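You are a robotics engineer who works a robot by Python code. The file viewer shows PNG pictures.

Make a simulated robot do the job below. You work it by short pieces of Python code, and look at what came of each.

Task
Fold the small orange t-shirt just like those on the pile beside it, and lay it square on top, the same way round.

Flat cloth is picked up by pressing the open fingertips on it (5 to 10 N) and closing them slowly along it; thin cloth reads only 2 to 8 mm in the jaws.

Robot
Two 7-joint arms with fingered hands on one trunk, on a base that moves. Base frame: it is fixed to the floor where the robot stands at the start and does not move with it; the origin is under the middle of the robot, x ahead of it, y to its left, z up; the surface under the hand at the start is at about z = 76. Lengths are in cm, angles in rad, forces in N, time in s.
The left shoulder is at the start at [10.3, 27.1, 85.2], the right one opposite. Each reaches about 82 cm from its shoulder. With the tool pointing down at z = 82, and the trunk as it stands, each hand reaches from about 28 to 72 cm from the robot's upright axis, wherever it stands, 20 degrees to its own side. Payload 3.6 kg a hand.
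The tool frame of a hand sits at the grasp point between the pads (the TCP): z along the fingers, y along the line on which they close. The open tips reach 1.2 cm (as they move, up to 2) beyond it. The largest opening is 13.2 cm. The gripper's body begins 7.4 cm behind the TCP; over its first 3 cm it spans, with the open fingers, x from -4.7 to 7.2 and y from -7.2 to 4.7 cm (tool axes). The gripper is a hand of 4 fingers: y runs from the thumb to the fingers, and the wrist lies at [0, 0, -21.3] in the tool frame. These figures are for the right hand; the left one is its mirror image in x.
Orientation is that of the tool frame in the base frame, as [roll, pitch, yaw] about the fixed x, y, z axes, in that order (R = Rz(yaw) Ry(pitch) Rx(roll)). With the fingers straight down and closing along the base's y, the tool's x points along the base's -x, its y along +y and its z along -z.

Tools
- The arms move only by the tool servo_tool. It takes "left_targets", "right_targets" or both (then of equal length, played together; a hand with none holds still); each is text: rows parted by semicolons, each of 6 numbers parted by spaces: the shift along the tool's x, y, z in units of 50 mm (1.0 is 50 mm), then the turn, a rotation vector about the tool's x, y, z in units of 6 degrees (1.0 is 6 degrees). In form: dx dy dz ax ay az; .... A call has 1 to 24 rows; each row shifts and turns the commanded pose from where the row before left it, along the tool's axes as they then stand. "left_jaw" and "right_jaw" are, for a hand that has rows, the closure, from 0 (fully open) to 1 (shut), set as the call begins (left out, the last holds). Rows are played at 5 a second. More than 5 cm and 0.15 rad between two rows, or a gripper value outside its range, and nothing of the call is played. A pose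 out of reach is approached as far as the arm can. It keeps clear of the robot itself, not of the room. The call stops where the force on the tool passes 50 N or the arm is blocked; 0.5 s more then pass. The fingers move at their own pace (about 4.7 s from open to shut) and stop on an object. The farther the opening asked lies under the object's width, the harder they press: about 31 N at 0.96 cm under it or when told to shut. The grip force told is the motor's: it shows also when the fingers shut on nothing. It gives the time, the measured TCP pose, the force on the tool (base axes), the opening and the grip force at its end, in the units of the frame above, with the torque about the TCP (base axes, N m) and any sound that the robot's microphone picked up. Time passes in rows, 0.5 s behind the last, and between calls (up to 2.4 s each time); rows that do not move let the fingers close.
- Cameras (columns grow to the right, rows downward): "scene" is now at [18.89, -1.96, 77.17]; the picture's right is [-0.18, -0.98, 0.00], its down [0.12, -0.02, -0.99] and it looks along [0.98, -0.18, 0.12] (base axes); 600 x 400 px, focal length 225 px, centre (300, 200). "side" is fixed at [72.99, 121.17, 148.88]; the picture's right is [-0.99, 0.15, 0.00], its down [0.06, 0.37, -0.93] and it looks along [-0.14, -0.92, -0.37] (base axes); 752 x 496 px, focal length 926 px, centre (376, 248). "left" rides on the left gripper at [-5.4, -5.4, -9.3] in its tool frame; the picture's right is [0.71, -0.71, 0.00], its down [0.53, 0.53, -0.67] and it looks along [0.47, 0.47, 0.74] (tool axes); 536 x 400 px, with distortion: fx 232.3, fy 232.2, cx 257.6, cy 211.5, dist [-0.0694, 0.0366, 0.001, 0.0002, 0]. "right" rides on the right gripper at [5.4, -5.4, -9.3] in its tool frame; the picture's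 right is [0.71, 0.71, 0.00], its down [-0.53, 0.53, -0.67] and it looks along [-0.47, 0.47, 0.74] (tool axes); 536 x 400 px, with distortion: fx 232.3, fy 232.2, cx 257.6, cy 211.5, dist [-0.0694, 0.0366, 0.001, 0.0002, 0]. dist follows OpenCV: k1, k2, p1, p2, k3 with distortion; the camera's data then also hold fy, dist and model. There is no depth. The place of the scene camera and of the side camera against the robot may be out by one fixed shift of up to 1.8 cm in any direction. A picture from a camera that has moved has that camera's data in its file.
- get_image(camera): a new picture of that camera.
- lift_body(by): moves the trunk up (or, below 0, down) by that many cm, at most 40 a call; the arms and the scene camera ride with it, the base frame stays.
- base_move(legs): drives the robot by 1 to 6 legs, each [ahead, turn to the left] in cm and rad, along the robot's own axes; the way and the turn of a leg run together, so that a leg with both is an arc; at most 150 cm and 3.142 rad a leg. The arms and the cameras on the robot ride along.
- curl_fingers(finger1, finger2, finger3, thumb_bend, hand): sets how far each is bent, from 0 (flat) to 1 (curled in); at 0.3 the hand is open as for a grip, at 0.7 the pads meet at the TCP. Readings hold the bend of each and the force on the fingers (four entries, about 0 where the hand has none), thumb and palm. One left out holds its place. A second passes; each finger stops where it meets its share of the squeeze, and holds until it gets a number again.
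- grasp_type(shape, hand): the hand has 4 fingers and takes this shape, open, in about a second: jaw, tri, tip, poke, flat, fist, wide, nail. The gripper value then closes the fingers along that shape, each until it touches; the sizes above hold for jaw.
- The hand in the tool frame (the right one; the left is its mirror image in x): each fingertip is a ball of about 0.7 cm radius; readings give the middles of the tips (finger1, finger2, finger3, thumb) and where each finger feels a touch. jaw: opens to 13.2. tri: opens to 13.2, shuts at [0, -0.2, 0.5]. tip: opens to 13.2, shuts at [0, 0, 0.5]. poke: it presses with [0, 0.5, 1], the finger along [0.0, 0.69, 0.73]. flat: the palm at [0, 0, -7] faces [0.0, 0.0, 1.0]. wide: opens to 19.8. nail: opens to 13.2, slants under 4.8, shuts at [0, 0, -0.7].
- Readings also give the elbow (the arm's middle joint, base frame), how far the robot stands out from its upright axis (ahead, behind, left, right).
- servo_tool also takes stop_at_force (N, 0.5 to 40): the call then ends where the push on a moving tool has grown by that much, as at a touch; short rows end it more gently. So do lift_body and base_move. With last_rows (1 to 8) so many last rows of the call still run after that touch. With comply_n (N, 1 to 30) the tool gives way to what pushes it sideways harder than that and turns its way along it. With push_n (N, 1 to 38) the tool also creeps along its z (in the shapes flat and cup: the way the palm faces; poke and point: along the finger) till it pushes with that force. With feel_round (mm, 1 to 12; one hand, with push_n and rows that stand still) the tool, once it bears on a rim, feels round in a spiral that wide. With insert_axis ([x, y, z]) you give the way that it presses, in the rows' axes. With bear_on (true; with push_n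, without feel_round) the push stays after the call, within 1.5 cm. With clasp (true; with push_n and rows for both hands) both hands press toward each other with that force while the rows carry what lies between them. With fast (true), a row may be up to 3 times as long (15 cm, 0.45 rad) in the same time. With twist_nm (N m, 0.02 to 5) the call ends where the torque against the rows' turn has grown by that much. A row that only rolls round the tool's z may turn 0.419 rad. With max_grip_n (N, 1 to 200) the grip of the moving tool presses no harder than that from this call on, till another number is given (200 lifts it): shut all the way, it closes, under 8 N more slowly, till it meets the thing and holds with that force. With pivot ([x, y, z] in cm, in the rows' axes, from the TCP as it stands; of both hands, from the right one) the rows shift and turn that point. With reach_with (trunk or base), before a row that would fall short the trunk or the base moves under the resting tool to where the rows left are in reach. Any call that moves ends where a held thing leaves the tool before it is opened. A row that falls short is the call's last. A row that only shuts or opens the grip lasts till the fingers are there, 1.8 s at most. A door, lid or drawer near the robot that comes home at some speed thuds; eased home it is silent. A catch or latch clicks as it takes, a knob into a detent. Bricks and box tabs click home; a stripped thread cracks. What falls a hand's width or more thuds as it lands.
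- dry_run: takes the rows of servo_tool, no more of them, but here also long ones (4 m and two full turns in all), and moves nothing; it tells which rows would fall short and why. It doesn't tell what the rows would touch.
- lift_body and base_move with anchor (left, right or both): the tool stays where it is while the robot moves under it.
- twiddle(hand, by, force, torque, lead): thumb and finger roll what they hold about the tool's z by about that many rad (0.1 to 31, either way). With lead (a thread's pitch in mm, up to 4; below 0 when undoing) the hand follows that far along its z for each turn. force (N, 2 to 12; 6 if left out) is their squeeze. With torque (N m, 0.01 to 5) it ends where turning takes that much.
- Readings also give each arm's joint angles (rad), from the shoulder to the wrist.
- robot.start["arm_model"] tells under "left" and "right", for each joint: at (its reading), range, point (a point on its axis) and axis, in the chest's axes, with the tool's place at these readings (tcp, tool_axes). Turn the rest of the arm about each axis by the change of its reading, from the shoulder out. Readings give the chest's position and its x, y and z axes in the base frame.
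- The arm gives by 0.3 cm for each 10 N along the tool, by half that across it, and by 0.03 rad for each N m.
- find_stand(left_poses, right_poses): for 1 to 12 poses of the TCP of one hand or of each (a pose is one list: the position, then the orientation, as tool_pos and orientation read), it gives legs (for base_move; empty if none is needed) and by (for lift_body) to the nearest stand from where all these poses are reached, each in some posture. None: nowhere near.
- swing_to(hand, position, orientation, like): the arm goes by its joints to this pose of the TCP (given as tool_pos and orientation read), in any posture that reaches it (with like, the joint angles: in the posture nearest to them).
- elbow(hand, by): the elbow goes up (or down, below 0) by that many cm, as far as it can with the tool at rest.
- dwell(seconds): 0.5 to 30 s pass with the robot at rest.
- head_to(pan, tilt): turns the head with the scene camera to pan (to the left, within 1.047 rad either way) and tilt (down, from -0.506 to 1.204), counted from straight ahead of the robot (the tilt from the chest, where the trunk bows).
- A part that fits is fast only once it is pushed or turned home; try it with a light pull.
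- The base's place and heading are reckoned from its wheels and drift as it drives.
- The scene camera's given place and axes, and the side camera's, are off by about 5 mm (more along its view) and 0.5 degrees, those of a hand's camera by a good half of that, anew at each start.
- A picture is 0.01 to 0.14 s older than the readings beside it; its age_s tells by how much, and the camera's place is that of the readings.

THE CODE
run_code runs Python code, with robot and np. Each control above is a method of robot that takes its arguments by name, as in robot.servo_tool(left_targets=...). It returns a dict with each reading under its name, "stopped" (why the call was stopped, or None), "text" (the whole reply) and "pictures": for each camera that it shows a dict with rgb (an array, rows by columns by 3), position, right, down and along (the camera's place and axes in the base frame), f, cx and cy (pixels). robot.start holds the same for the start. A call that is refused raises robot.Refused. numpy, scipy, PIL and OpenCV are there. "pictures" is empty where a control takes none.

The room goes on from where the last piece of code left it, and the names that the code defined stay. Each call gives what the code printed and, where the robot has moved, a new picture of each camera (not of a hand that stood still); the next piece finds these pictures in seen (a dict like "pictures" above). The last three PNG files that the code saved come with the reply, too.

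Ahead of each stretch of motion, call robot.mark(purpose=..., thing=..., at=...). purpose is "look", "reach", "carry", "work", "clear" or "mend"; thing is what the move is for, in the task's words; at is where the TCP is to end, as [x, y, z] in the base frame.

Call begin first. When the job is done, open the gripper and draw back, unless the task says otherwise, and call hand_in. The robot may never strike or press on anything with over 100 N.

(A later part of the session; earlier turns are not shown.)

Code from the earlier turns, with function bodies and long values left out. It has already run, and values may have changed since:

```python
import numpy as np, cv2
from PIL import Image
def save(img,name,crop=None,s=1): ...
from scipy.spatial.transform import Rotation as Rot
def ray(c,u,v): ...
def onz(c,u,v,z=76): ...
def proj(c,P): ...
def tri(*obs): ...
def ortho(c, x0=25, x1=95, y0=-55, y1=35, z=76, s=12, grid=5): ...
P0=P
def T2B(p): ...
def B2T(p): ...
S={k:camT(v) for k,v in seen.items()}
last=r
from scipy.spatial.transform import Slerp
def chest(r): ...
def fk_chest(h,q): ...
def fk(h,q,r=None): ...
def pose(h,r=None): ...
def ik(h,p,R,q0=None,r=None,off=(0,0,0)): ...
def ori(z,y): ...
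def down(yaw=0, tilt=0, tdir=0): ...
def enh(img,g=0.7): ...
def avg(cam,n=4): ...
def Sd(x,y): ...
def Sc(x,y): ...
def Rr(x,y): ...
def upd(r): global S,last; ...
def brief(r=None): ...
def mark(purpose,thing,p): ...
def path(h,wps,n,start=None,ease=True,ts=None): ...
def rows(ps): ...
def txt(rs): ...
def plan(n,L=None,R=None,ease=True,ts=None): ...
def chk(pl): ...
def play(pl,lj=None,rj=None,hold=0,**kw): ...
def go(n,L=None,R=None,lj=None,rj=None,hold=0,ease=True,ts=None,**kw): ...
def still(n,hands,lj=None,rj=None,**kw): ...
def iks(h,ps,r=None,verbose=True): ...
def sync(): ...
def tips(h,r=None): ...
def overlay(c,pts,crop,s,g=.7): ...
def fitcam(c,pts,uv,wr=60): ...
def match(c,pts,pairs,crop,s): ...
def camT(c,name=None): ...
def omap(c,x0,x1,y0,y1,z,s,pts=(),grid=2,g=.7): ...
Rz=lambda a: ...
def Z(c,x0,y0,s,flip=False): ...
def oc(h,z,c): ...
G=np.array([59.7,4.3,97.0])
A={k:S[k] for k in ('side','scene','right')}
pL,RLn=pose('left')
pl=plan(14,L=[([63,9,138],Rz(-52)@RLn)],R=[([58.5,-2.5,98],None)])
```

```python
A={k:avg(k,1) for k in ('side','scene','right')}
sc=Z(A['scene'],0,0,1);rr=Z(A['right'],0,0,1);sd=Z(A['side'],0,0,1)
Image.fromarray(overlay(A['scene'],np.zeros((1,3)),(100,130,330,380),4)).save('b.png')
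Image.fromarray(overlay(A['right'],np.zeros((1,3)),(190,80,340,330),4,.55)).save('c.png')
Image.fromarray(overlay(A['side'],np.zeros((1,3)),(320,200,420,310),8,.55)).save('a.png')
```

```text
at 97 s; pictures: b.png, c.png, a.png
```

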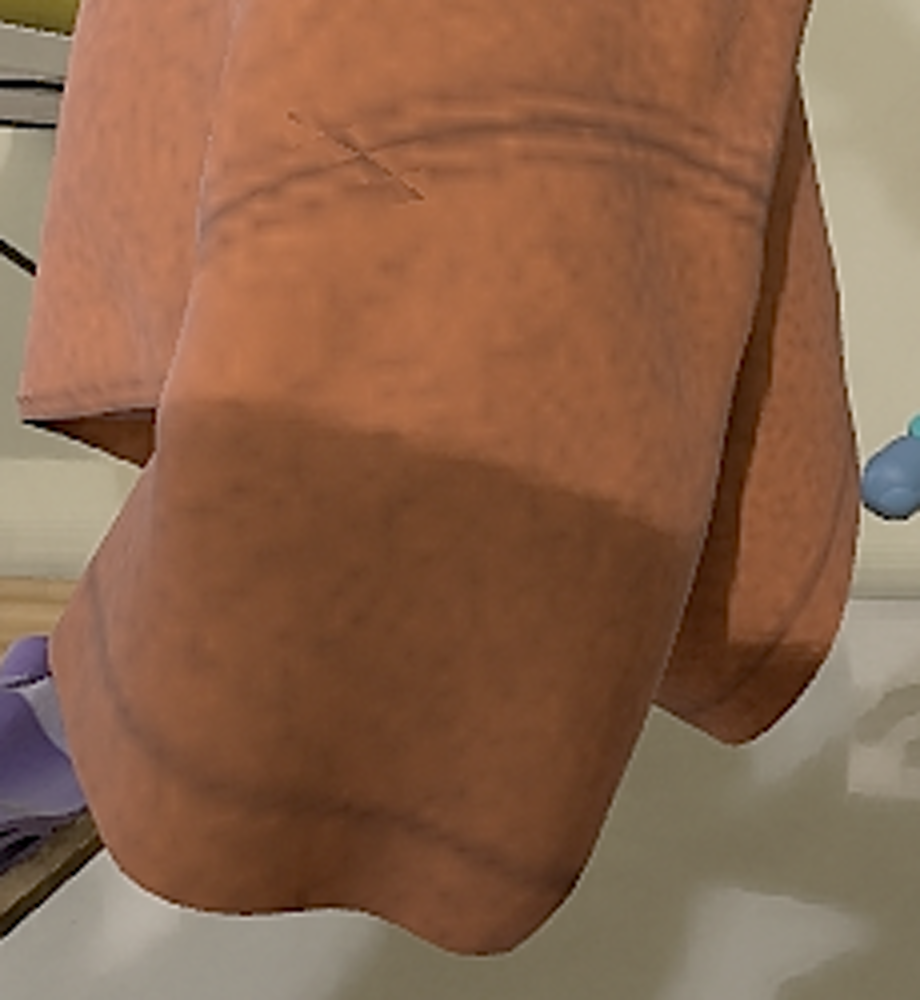

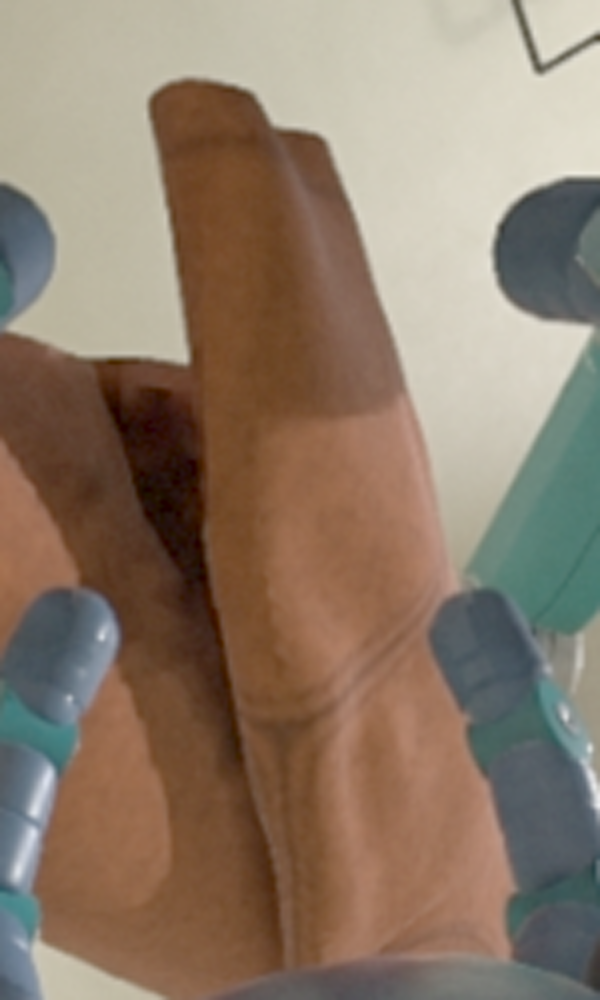

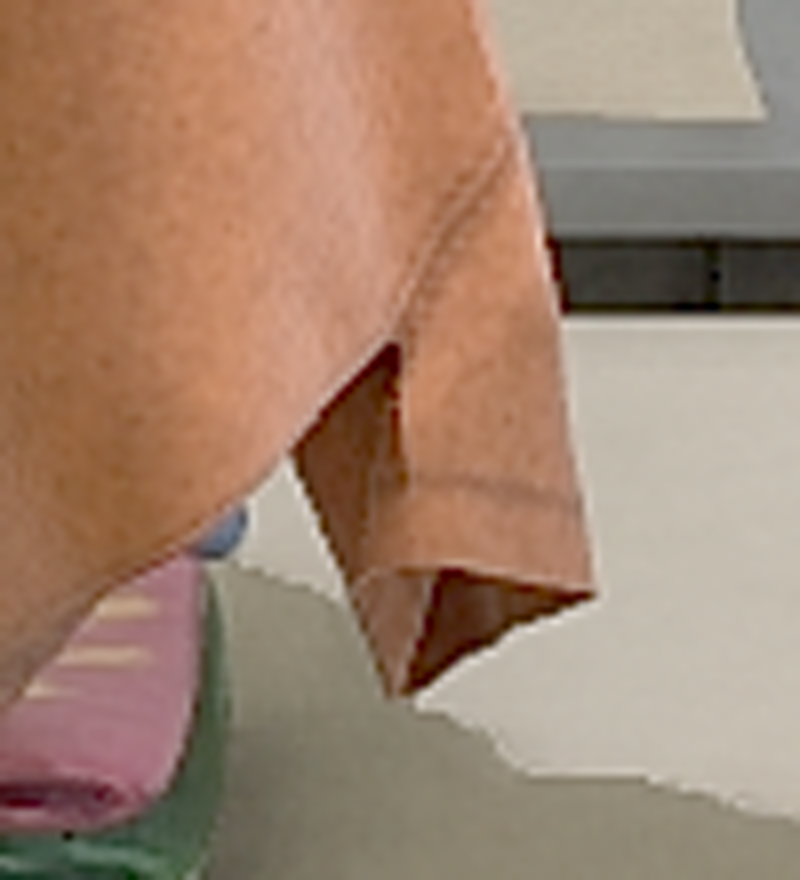

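```python
sc=Z(A['scene'],100,130,4);rr=Z(A['right'],190,80,4);sd=Z(A['side'],320,200,8)
a=tri(sc(765,200),rr(285,722));b=tri(sc(572,890),rr(195,143));print(a,b,tri(sc(510,950),rr(185,80)),tri(sd(398,700),rr(185,80)), tri(sd(595,595),sc(140,890)),tri(sd(360,580),sc(50,650)))
```

```text
(array([ 60.61,   2.4 , 105.66]), [0.01, 0.01]) (array([55.69,  5.09, 94.51]), [0.6, 0.6]) (array([55.2 ,  6.04, 93.66]), [0.49, 0.49]) (array([55.22,  7.89, 94.18]), [0.02, 0.02]) (array([51.58,  9.43, 96.89]), [0.04, 0.04]) (array([55.38, 13.56, 98.51]), [0.59, 0.59])
at 97 s; pictures: none, as the robot has not moved
```

```python
e=np.array([.40,-.23,.89]); zt=np.array([-.42,.9,-.02]); zt/=np.linalg.norm(zt)
RR=oc('right',zt,-e); G=np.array([55.7,6.1,96.9])
mark('reach','other sleeve of the orange t-shirt',G)
r=go(9,R=[(G-zt*4,RR),(G,RR)])
mark('work','grip the other sleeve of the orange t-shirt',G)
r=still(16,('right',),rj=1,max_grip_n=25)
print(r['right_fingertips'])
```

```text
t=99.3 stopped=None
 left p=[ 63.01   9.04 137.97] z=[-0.4  -0.65 -0.64] y=[-0.87  0.05  0.49] F=[-0.2 -0.  -1.3] open=0.00 grip=25.2 ff=[0.0, 0.1, 0.0, 0.0, 0.0, 0.1]
 right p=[55.72  6.1  96.88] z=[-0.42  0.91 -0.02] y=[-0.44 -0.18  0.88] F=[ 0.7 -0.3 -0.3] open=7.58 grip=0.1 ff=[0.0, 0.0, 0.0, 0.1, 0.0, 0.1]
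t=105.9 stopped=None
 left p=[ 63.01   9.04 137.97] z=[-0.4  -0.65 -0.64] y=[-0.87  0.05  0.49] F=[-0.3  0.1 -1.1] open=0.00 grip=24.9 ff=[0.0, 0.1, 0.0, 0.1, 0.1, 0.0]
 right p=[55.71  6.08 96.84] z=[-0.42  0.91 -0.02] y=[-0.44 -0.18  0.88] F=[ 0.7 -0.3 -0.3] open=0.00 grip=25.1 ff=[0.1, 0.0, 0.0, 0.0, 0.0, 0.0]
[[0.56, 0.01, 0.96], [0.1, 0.54, 1.01], [-1.07, -0.04, 0.93], [0.0, -0.75, 0.76]]
at 106 s; pictures: scene, right, side
```

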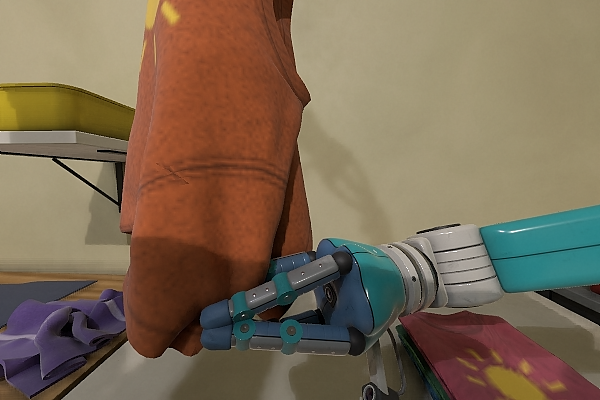

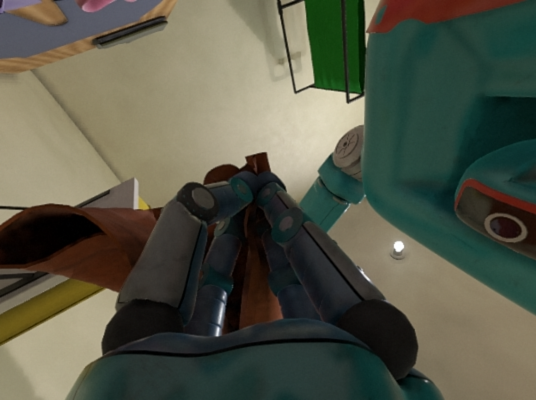

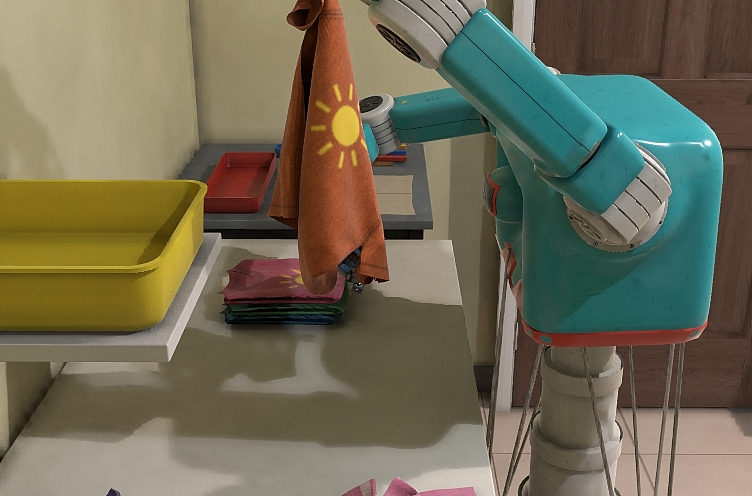

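```python
RLs=oc('left',[.55,-.25,-.8],[0,1,0]); RRs=oc('right',[.55,.25,-.8],[0,-1,0])
mark('work','spread the orange t-shirt between both hands',[69,-19,122])
pl=plan(24,L=[([65.5,16,134],Slerp([0,1],Rot.from_matrix([pose('left')[1],RLs]))(.5).as_matrix()),([69,21,122],RLs)],R=[([61,-10,105],Slerp([0,1],Rot.from_matrix([pose('right')[1],RRs]))(.5).as_matrix()),([69,-19,122],RRs)],ts=[0,.5,1]); chk(pl)
print([round(float(np.linalg.norm(a[0]-b[0])),1) for a,b in zip(pl['left'],pl['right'])])
r=play(pl)
r=upd(robot.head_to(pan=0.0,tilt=0.0))
```

```text
left n 24 max step cm 1.29 rad 0.059
right n 24 max step cm 2.00 rad 0.086
every row is in reach
left fingertips at the last pose, as now bent (base frame): [[71.6, 10.1, 120.9], [71.0, 9.0, 121.2], [72.2, 8.9, 121.6], [72.0, 9.9, 121.8]]
right fingertips at the last pose, as now bent (base frame): [[65.4, -29.9, 120.8], [65.5, -29.2, 121.0], [66.3, -29.0, 121.8], [66.0, -30.2, 121.6]]
[41.9, 41.8, 41.6, 41.4, 41.2, 41.0, 40.7, 40.4, 40.1, 39.9, 39.6, 39.4, 39.2, 39.0, 38.7, 38.5, 38.2, 38.1, 38.1, 38.2, 38.4, 38.7, 39.1, 39.6, 40.0]
t=111.3 stopped=None
 left p=[ 68.98  20.95 122.05] z=[ 0.55 -0.25 -0.8 ] y=[-0.69 -0.68 -0.26] F=[ 0.1  0.  -0.6] open=0.00 grip=24.5 ff=[0.0, 0.1, 0.0, 0.0, 0.0, 0.0]
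 right p=[ 69.09 -18.98 121.91] z=[ 0.54  0.25 -0.8 ] y=[-0.68  0.68 -0.25] F=[ 0.9  0.1 -1. ] open=0.00 grip=25.0 ff=[0.0, 0.1, 0.0, 0.1, 0.1, 0.1]
at 112 s; pictures: scene, right, left, side
```

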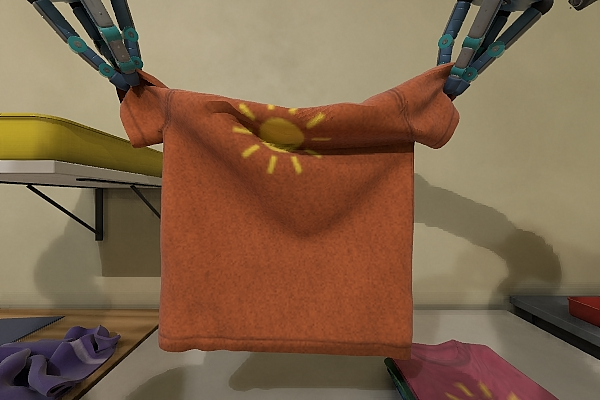

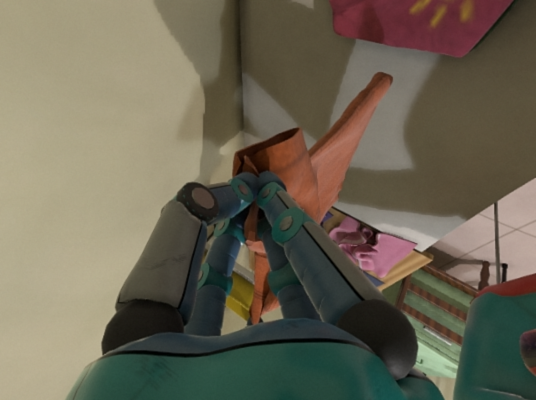

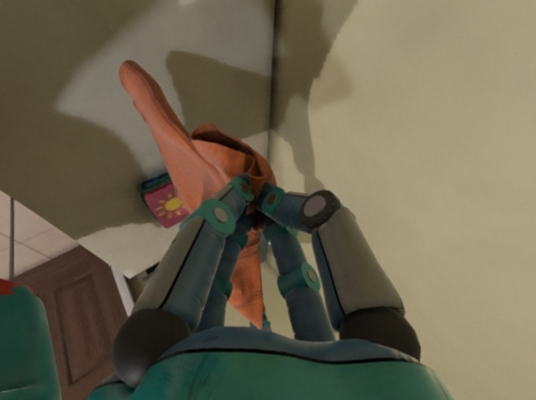

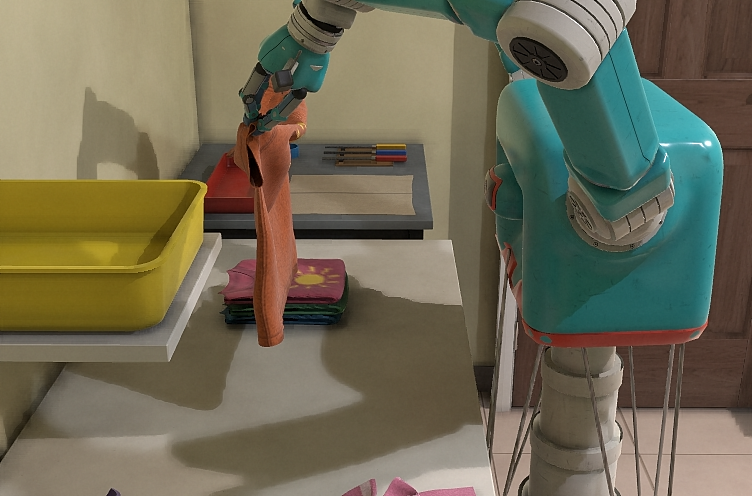

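```python
mark('work','stretch the top edge of the orange t-shirt',[69,-20.5,122])
r=go(8,L=[([69,24,122],None)],R=[([69,-20.5,122],None)],hold=2,stop_at_force=3)
```

```text
t=114.5 stopped=None
 left p=[ 69.    24.01 122.  ] z=[ 0.55 -0.25 -0.8 ] y=[-0.69 -0.68 -0.25] F=[ 0.2 -0.6 -0.7] open=0.00 grip=24.8 ff=[0.0, 0.0, 0.0, 0.1, 0.1, 0.1]
 right p=[ 68.96 -20.52 121.97] z=[ 0.54  0.25 -0.8 ] y=[-0.68  0.68 -0.25] F=[ 1.   0.9 -0.7] open=0.00 grip=25.1 ff=[0.1, 0.0, 0.1, 0.1, 0.0, 0.0]
at 115 s; pictures: scene, right, left, side
```

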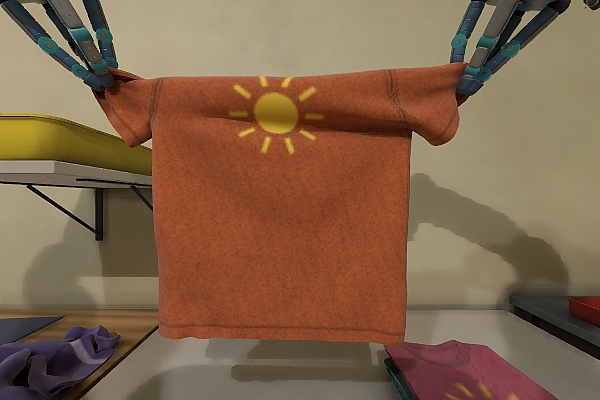

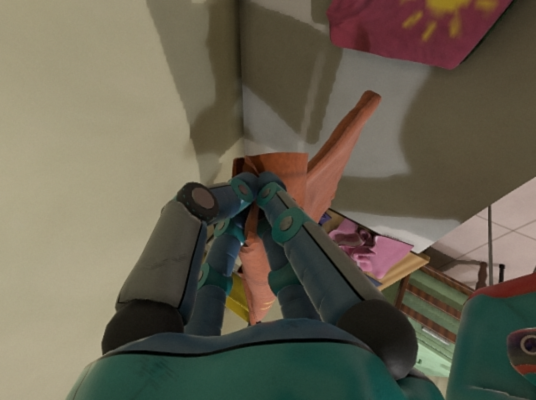

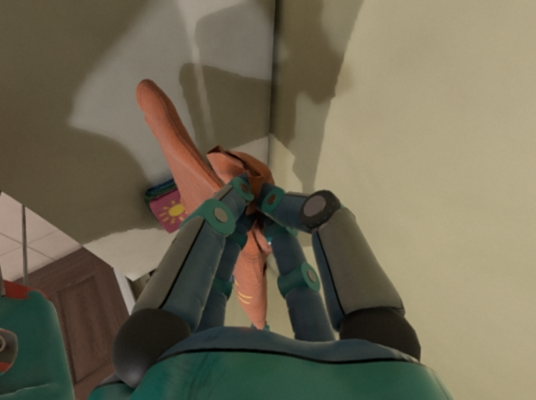

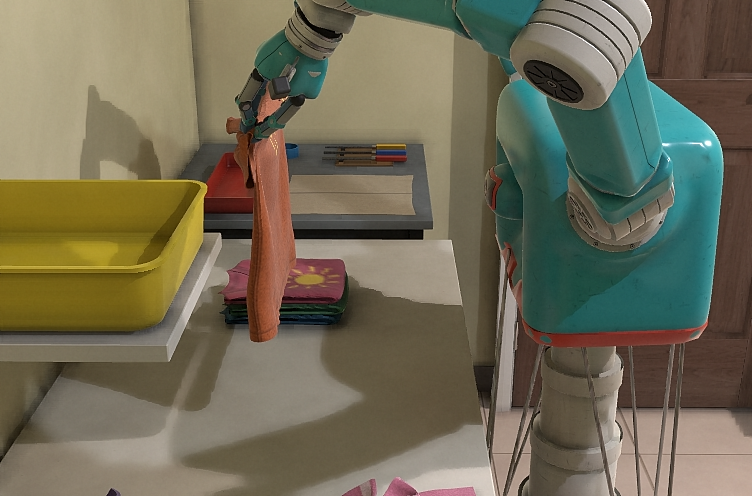

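```python
sync(); c=S['scene']; print(c['position'],c['along'])
def onu(c,px,py,u):
    o,d=ray(c,px,py); return (o+d*(u-o[0])/d[0]).round(1)
for n,(a,b) in dict(hemL=(160,338),hemR=(405,343),pitL=(152,138),pitR=(410,130),sun=(277,114),top=(277,76),cuffL=(132,147),cuffR=(445,146)).items(): print(n,onu(c,a,b,69.5))
print(tri((c,160,338),(S['side'],262,342)))
save(enh(S['side']['rgb']),'a.png',(200,60,340,350),4)
save(enh(S['scene']['rgb']),'b.png',(70,40,500,360),2.5)
```

```text
[4.11257493e+01 3.53304792e-02 1.06727324e+02] [ 9.99932931e-01 -3.48418235e-04  1.11495301e-02]
hemL [69.5 17.4 89.6]
hemR [ 69.5 -13.3  89.3]
pitL [ 69.5  18.8 114.7]
pitR [ 69.5 -13.8 116. ]
sun [ 69.5   3.  117.9]
top [ 69.5   3.1 122.7]
cuffL [ 69.5  21.3 113.5]
cuffR [ 69.5 -18.2 114. ]
(array([69.94, 17.4 , 89.75]), [0.38, 0.38])
at 115 s; pictures: a.png, b.png
```

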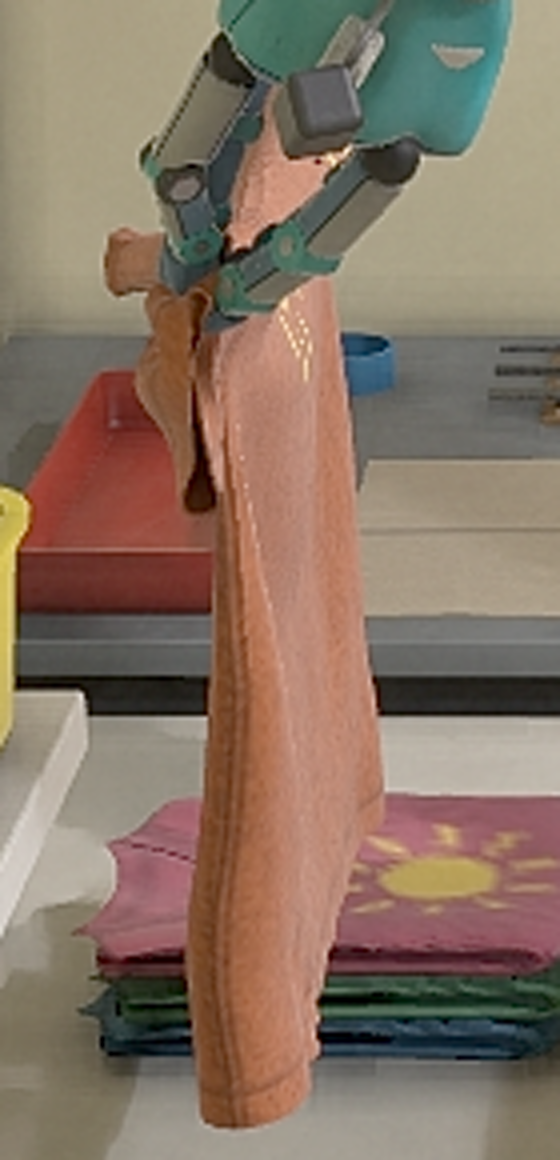

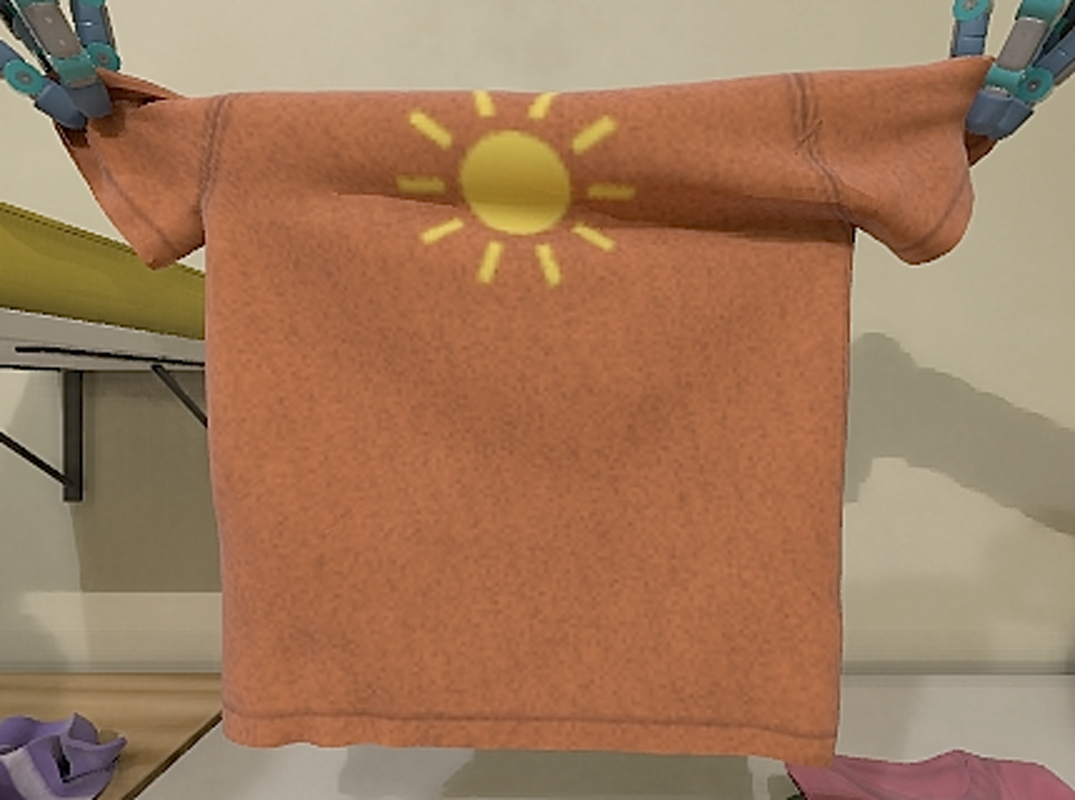

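```python
sc0=camT(P0['scene']); sd0=camT(P0['side'])
save(enh(P0['scene']['rgb']),'a.png',(30,45,230,190),5)
save(enh(P0['side']['rgb']),'b.png',(0,160,240,380),4)
print(tri((sd0,221,234),(sc0,159,85)), tri((sd0,168,346),(sc0,47,84)))
print(tri((sd0,206,184),(sc0,157,65)), tri((sd0,152,268),(sc0,64,62)))
c=S['scene']
print(tri((c,160,176),(sc0,207,140)))
```

```text
(array([ 71.48,  34.35, 112.72]), [0.07, 0.07]) (array([ 71.62,  61.78, 112.57]), [0.1, 0.1])
(array([ 72.45,  36.  , 119.1 ]), [0.06, 0.06]) (array([ 72.74,  59.88, 119.33]), [0.13, 0.13])
(array([101.53,  35.66, 112.38]), [1.98, 1.98])
at 115 s; pictures: a.png, b.png
```

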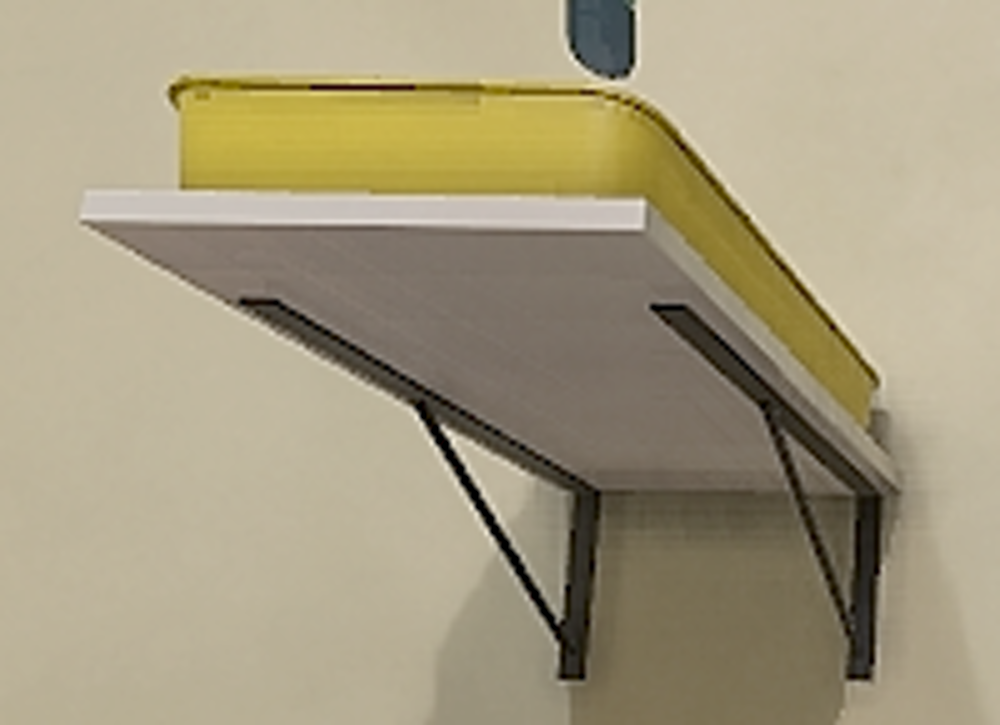

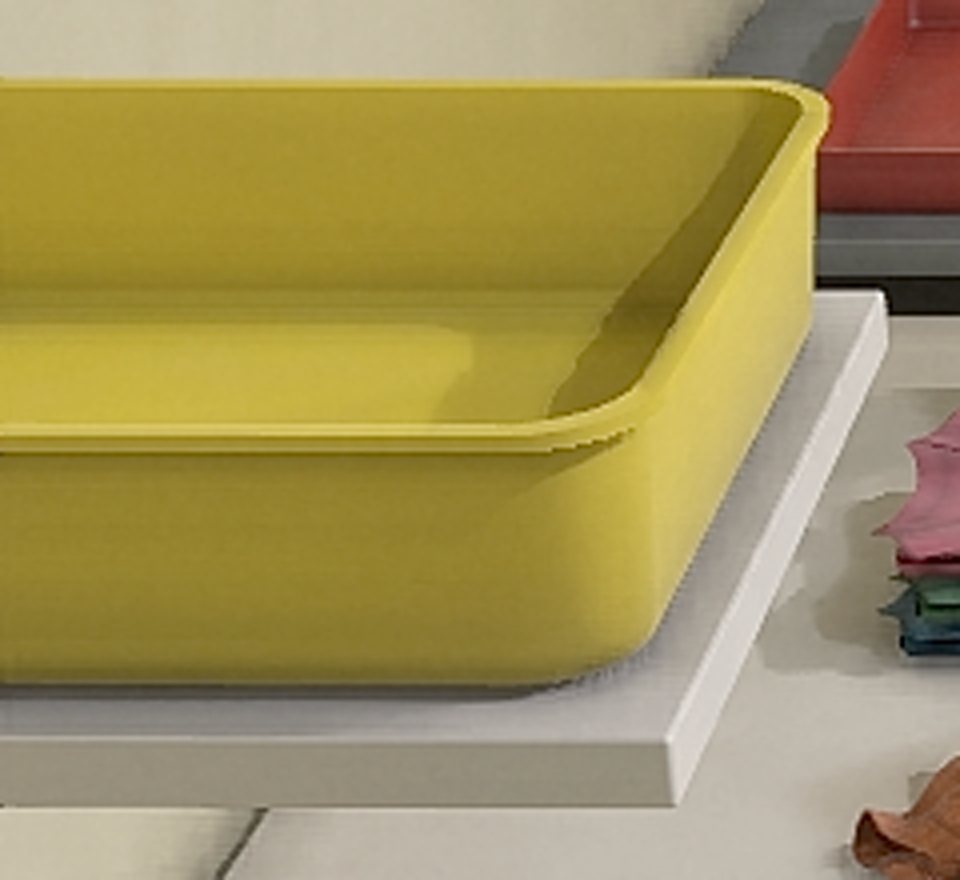

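```python
RLf=oc('left',[.80,.05,-.60],[.45,.65,.6]); RRf=oc('right',[.72,.15,-.68],[.15,-1,.1])
mark('work','lay the orange t-shirt out flat',[84.5,-16.5,110])
pl=plan(16,L=[([77,26,119],Slerp([0,1],Rot.from_matrix([RLs,RLf]))(.8).as_matrix()),([87.5,26.8,110.3],RLf)],R=[([76,-17.8,119],None),([84.2,-16.6,110.3],RRf)],ts=[0,.5,1]); chk(pl)
qs,_=iks('left',pl['left'][::2])
for q,(p,R) in zip(qs,pl['left'][::2]):
    pts=fk('left',q)[2]; print((p+R@[-5.4,-5.4,-9.3]).round(0),pts[5].round(0),pts[4].round(0),pts[3].round(0))
print(B2T(last['left_elbow']))
```

```text
left n 16 max step cm 1.93 rad 0.123
right n 16 max step cm 1.70 rad 0.050
every row is in reach
left fingertips at the last pose, as now bent (base frame): [[91.5, 13.3, 109.8], [90.7, 12.7, 109.1], [91.4, 11.8, 109.6], [91.2, 12.5, 110.4]]
right fingertips at the last pose, as now bent (base frame): [[81.1, -30.2, 109.4], [81.1, -29.4, 109.4], [81.7, -29.0, 110.3], [81.5, -30.3, 110.4]]
left max err 0.00 q end [ 2.22  1.01 -2.18  1.68 -1.97  0.71  1.37]
[ 65.  34. 128.] [ 57.  29. 139.] [ 45.  44. 138.] [ 37.  50. 136.]
[ 66.  34. 129.] [ 58.  29. 139.] [ 45.  43. 139.] [ 38.  49. 137.]
[ 68.  33. 129.] [ 59.  28. 138.] [ 46.  43. 139.] [ 38.  48. 137.]
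[ 71.  33. 129.] [ 60.  27. 136.] [ 47.  41. 138.] [ 39.  47. 137.]
[ 73.  32. 129.] [ 61.  26. 133.] [ 49.  40. 137.] [ 41.  46. 137.]
[ 76.  32. 127.] [ 64.  26. 131.] [ 51.  40. 136.] [ 43.  45. 137.]
[ 79.  32. 125.] [ 66.  26. 128.] [ 53.  39. 134.] [ 45.  44. 136.]
[ 81.  31. 123.] [ 69.  26. 125.] [ 55.  38. 133.] [ 47.  43. 134.]
[ 83.  31. 121.] [ 70.  26. 123.] [ 57.  38. 131.] [ 49.  42. 133.]
[ 36.92454076  49.81907656 136.19      ]
at 115 s; pictures: scene, side
```

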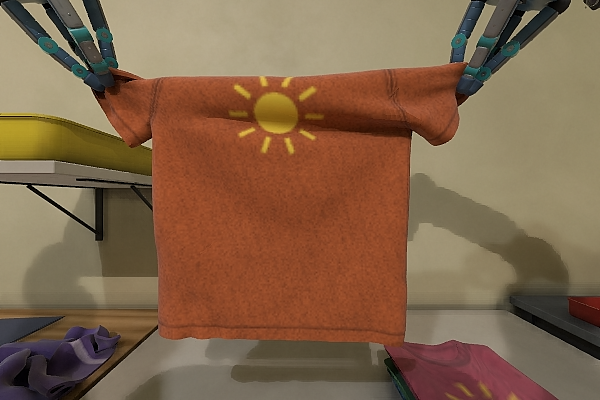

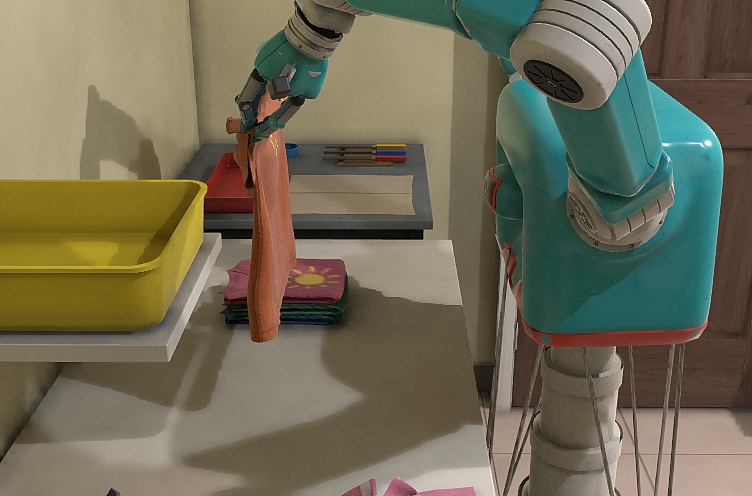

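```python
RLf=oc('left',[.80,.08,-.60],[.5,.42,.74])
pl=plan(18,L=[([77,25.7,119],Slerp([0,1],Rot.from_matrix([RLs,RLf]))(.7).as_matrix()),([87.5,26.8,110.3],RLf)],R=[([76,-18,119],None),([84.2,-16.6,110.3],RRf)],ts=[0,.5,1]); chk(pl)
r=play(pl,hold=2)
r=upd(robot.head_to(pan=0.1,tilt=0.5))
```

```text
left n 18 max step cm 1.72 rad 0.120
right n 18 max step cm 1.52 rad 0.045
every row is in reach
left fingertips at the last pose, as now bent (base frame): [[91.7, 13.3, 110.0], [90.7, 13.0, 109.2], [91.3, 11.9, 109.5], [91.2, 12.4, 110.4]]
right fingertips at the last pose, as now bent (base frame): [[81.1, -30.2, 109.4], [81.1, -29.4, 109.4], [81.7, -29.0, 110.3], [81.5, -30.3, 110.4]]
t=119.7 stopped=None
 left p=[ 87.54  26.88 110.36] z=[ 0.8   0.08 -0.6 ] y=[-0.59  0.33 -0.74] F=[ 0.1 -0.6 -0.6] open=0.00 grip=25.0 ff=[0.0, 0.0, 0.0, 0.0, 0.0, 0.0]
 right p=[ 84.3  -16.63 110.44] z=[ 0.72  0.15 -0.67] y=[-0.62  0.57 -0.54] F=[ 1.2  0.7 -0.9] open=0.00 grip=25.2 ff=[0.0, 0.1, 0.0, 0.0, 0.0, 0.0]
at 121 s; pictures: scene, right, left, side
```

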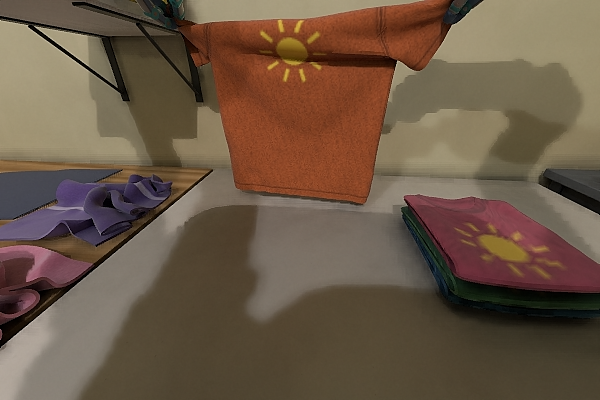

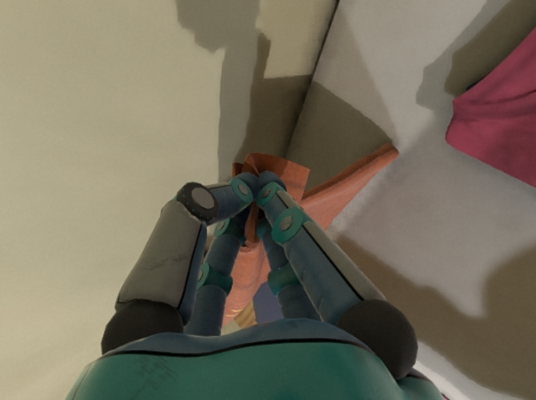

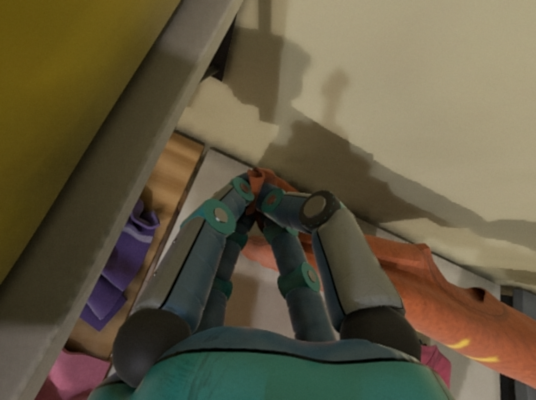

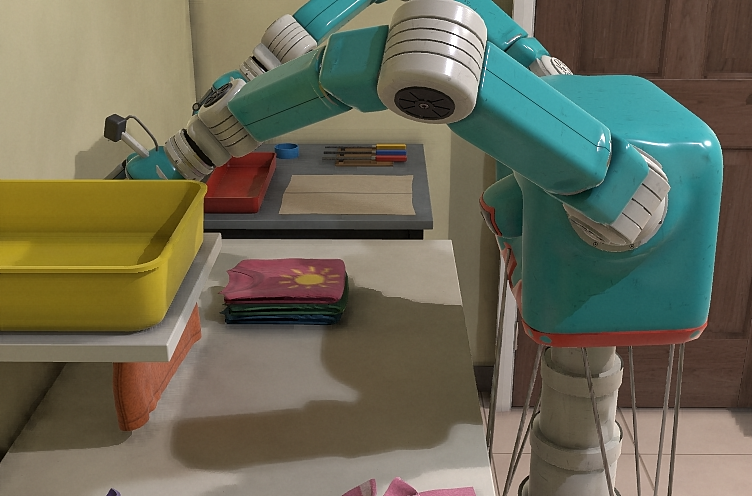

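```python
RLe=oc('left',[.42,-.15,-.9],[-.08,1,0]); RRe=oc('right',[.42,.2,-.9],[.08,-1,0])
def sl(A,B,t): return Slerp([0,1],Rot.from_matrix([A,B]))(t).as_matrix()
mark('work','lay the orange t-shirt out flat',[50.3,-13.3,79.5])
Lw=[([84.5,27,106],RLf),([74.7,28,96],sl(RLf,RLe,.15)),([63.7,29.6,86.5],sl(RLf,RLe,.6)),([57,30.3,81.5],sl(RLf,RLe,.9)),([53.7,30.6,79.5],RLe)]
Rw=[([81.2,-16.4,106],RRf),([71.3,-15.5,96],sl(RRf,RRe,.3)),([60.3,-14.2,86.5],sl(RRf,RRe,.7)),([53.6,-13.6,81.5],sl(RRf,RRe,.9)),([50.3,-13.3,79.5],RRe)]
pl=plan(24,L=Lw,R=Rw,ts=[0,.11,.41,.72,.9,1]); chk(pl)
qs,_=iks('left',pl['left'][::2])
for q,(p,R) in zip(qs,pl['left'][::2]):
    pts=fk('left',q)[2]; print((p+R@[-5.4,-5.4,-9.3]).round(0),pts[5].round(0),pts[4].round(0),pts[3].round(0))
```

```text
left n 24 max step cm 2.48 rad 0.100
right n 24 max step cm 2.47 rad 0.028
right hand would fall short: row 21, 22, 23 (row 21: joint 4, 5 at its end (1 is at the shoulder); short by 1.6 cm and 0.017 rad; the last pose is in reach with the trunk moved by 5.0 cm; with reach_with the robot looks for a place from which the rows are in reach)
left fingertips at the last pose, as now bent (base frame): [[57.9, 22.1, 78.3], [57.5, 20.9, 78.6], [58.7, 21.1, 78.8], [58.3, 21.8, 79.1]]
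right fingertips at the last pose, as now bent (base frame): [[47.5, -21.6, 78.3], [47.6, -20.8, 78.5], [48.5, -20.6, 79.0], [48.3, -21.8, 79.1]]
left max err 0.91 q end [ 1.48  1.39 -2.23  2.49 -2.84  0.8   2.79]
[ 84.  29. 122.] [ 71.  25. 123.] [ 57.  38. 131.] [ 49.  42. 133.]
[ 83.  29. 119.] [ 69.  25. 121.] [ 57.  38. 129.] [ 49.  43. 132.]
[ 81.  30. 117.] [ 67.  25. 118.] [ 57.  39. 128.] [ 49.  44. 131.]
[ 78.  30. 114.] [ 65.  25. 116.] [ 56.  39. 126.] [ 49.  45. 130.]
[ 75.  31. 111.] [ 62.  26. 113.] [ 55.  40. 124.] [ 49.  46. 129.]
[ 72.  32. 108.] [ 59.  26. 111.] [ 54.  41. 122.] [ 49.  47. 127.]
[ 69.  33. 104.] [ 57.  27. 108.] [ 53.  42. 120.] [ 49.  49. 126.]
[ 65.  35. 100.] [ 54.  28. 106.] [ 52.  43. 118.] [ 48.  50. 124.]
[61. 36. 96.] [ 52.  29. 104.] [ 51.  45. 116.] [ 47.  52. 122.]
[58. 38. 93.] [ 50.  31. 103.] [ 49.  47. 114.] [ 46.  53. 120.]
[54. 39. 90.] [ 48.  32. 101.] [ 48.  47. 113.] [ 46.  54. 120.]
[52. 39. 88.] [47. 33. 99.] [ 48.  48. 112.] [ 46.  54. 120.]
[50. 40. 87.] [46. 34. 98.] [ 46.  49. 111.] [ 44.  55. 118.]
at 121 s; pictures: scene, side
```

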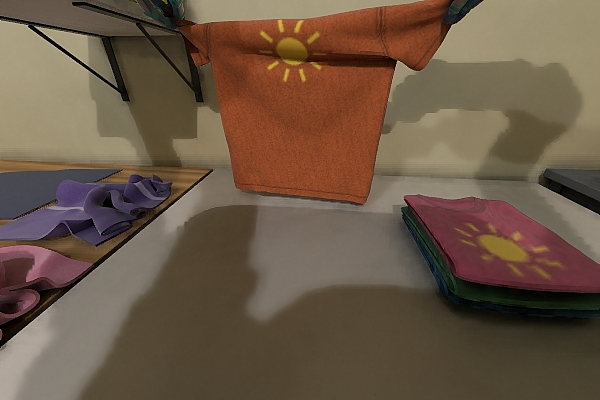

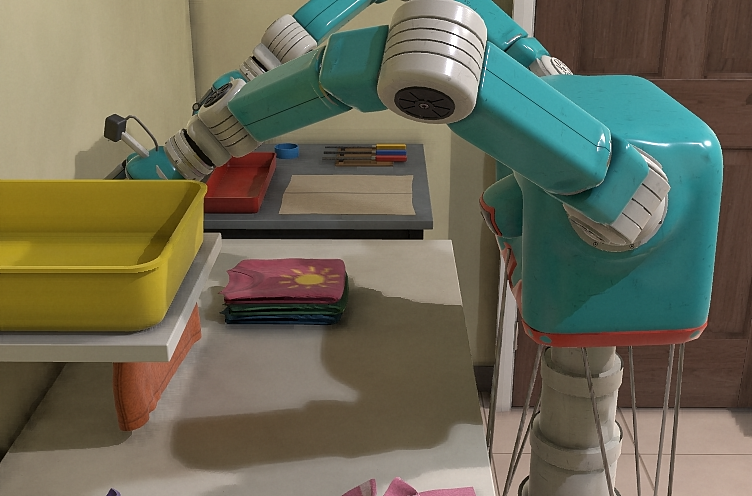

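```python
RLe=oc('left',[.12,-.12,-.98],[.15,1,0]); RRe=oc('right',[.08,.2,-.97],[.15,-1,0])
Lw=[([84.5,27,106],RLf),([74.7,28,96],sl(RLf,RLe,.2)),([63.7,29.6,86.5],sl(RLf,RLe,.65)),([57,30.3,81.5],sl(RLf,RLe,.9)),([53.7,30.6,79.5],RLe)]
Rw=[([81.2,-16.4,106],RRf),([71.3,-15.5,96],sl(RRf,RRe,.35)),([60.3,-14.2,86.5],sl(RRf,RRe,.75)),([53.6,-13.6,81.5],sl(RRf,RRe,.93)),([50.3,-13.3,79.5],RRe)]
pl=plan(24,L=Lw,R=Rw,ts=[0,.11,.41,.72,.9,1]); chk(pl)
```

```text
left n 24 max step cm 2.48 rad 0.097
right n 24 max step cm 2.47 rad 0.050
every row is in reach
left fingertips at the last pose, as now bent (base frame): [[57.7, 22.3, 78.4], [57.1, 21.1, 78.7], [58.3, 21.0, 78.6], [58.2, 21.8, 79.1]]
right fingertips at the last pose, as now bent (base frame): [[47.2, -21.5, 78.4], [47.2, -20.7, 78.5], [48.2, -20.5, 78.8], [48.1, -21.7, 78.8]]
at 121 s; pictures: scene, side
```

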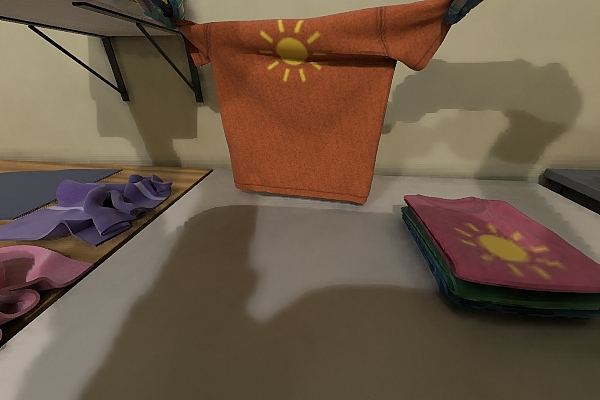

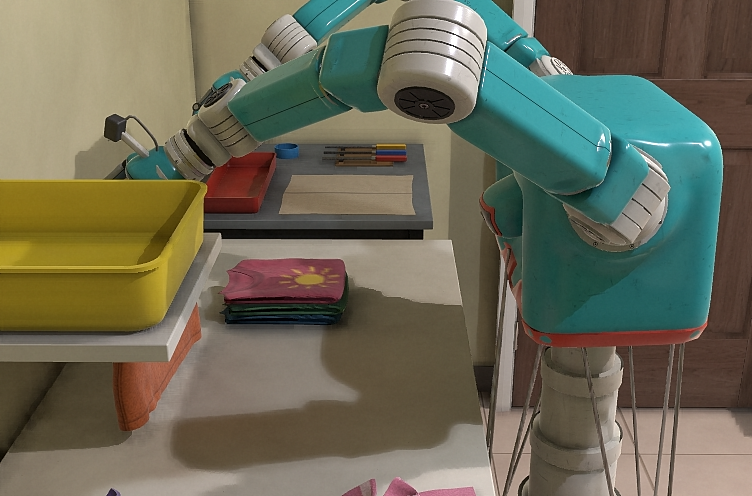

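```python
r=play(pl)
r=upd(robot.head_to(pan=0.15,tilt=0.85))
```

```text
t=127.0 stopped=None
 left p=[53.77 30.6  79.49] z=[ 0.12 -0.12 -0.99] y=[-0.81 -0.59 -0.03] F=[-0.1 -0.5 -0.1] open=0.00 grip=25.1 ff=[0.1, 0.1, 0.0, 0.0, 0.0, 0.1]
 right p=[ 50.3  -13.47  79.5 ] z=[ 0.08  0.2  -0.98] y=[-0.81  0.58  0.05] F=[0.9 0.2 0.1] open=0.00 grip=25.0 ff=[0.0, 0.0, 0.1, 0.0, 0.0, 0.0]
at 128 s; pictures: scene, right, left, side
```

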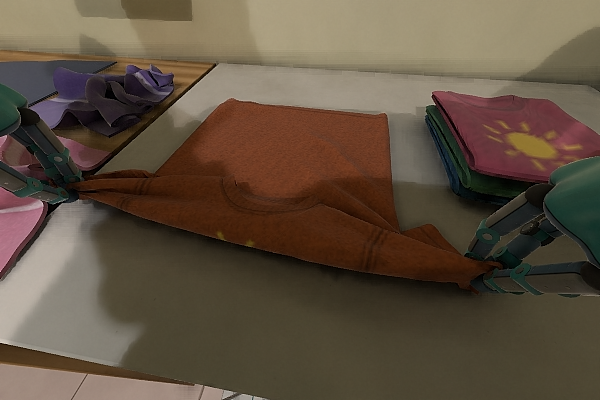

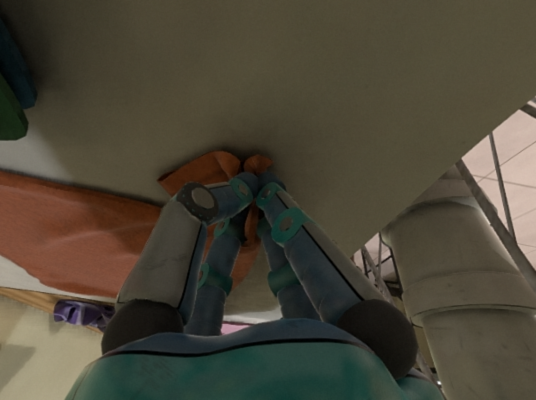

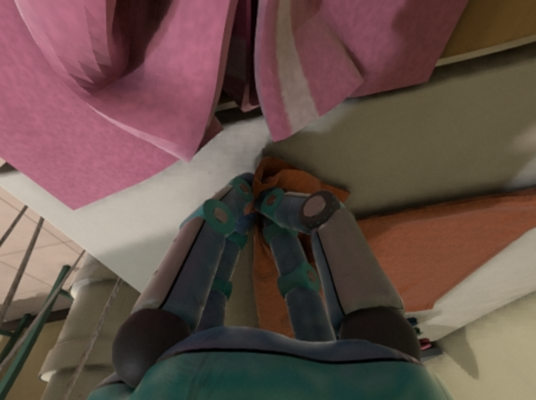

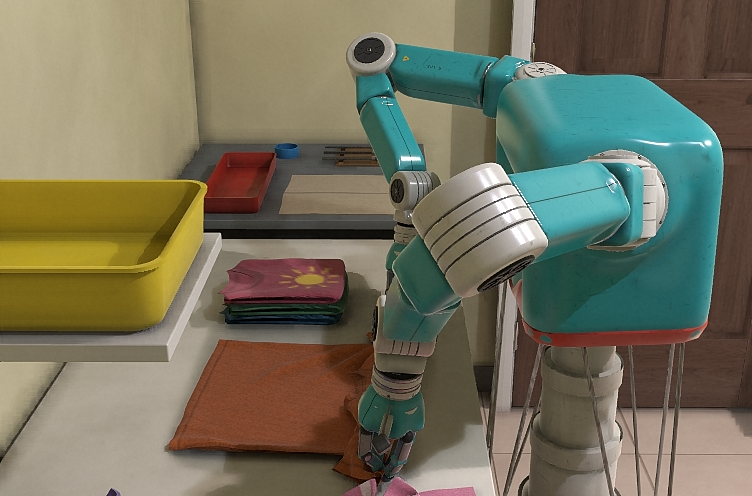

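```python
sync(); c=S['scene']; print(c['position'])
Image.fromarray(omap(c,36,92,-25,40,76.3,15,grid=5,g=.6)).save('a.png')
save(enh(S['side']['rgb'],.6),'b.png',(150,320,450,496),4)
save(enh(c['rgb'],.55),'c.png',(50,80,520,310),2.5)
```

```text
[39.11738829  1.43321682 97.54732432]
at 128 s; pictures: a.png, b.png, c.png
```

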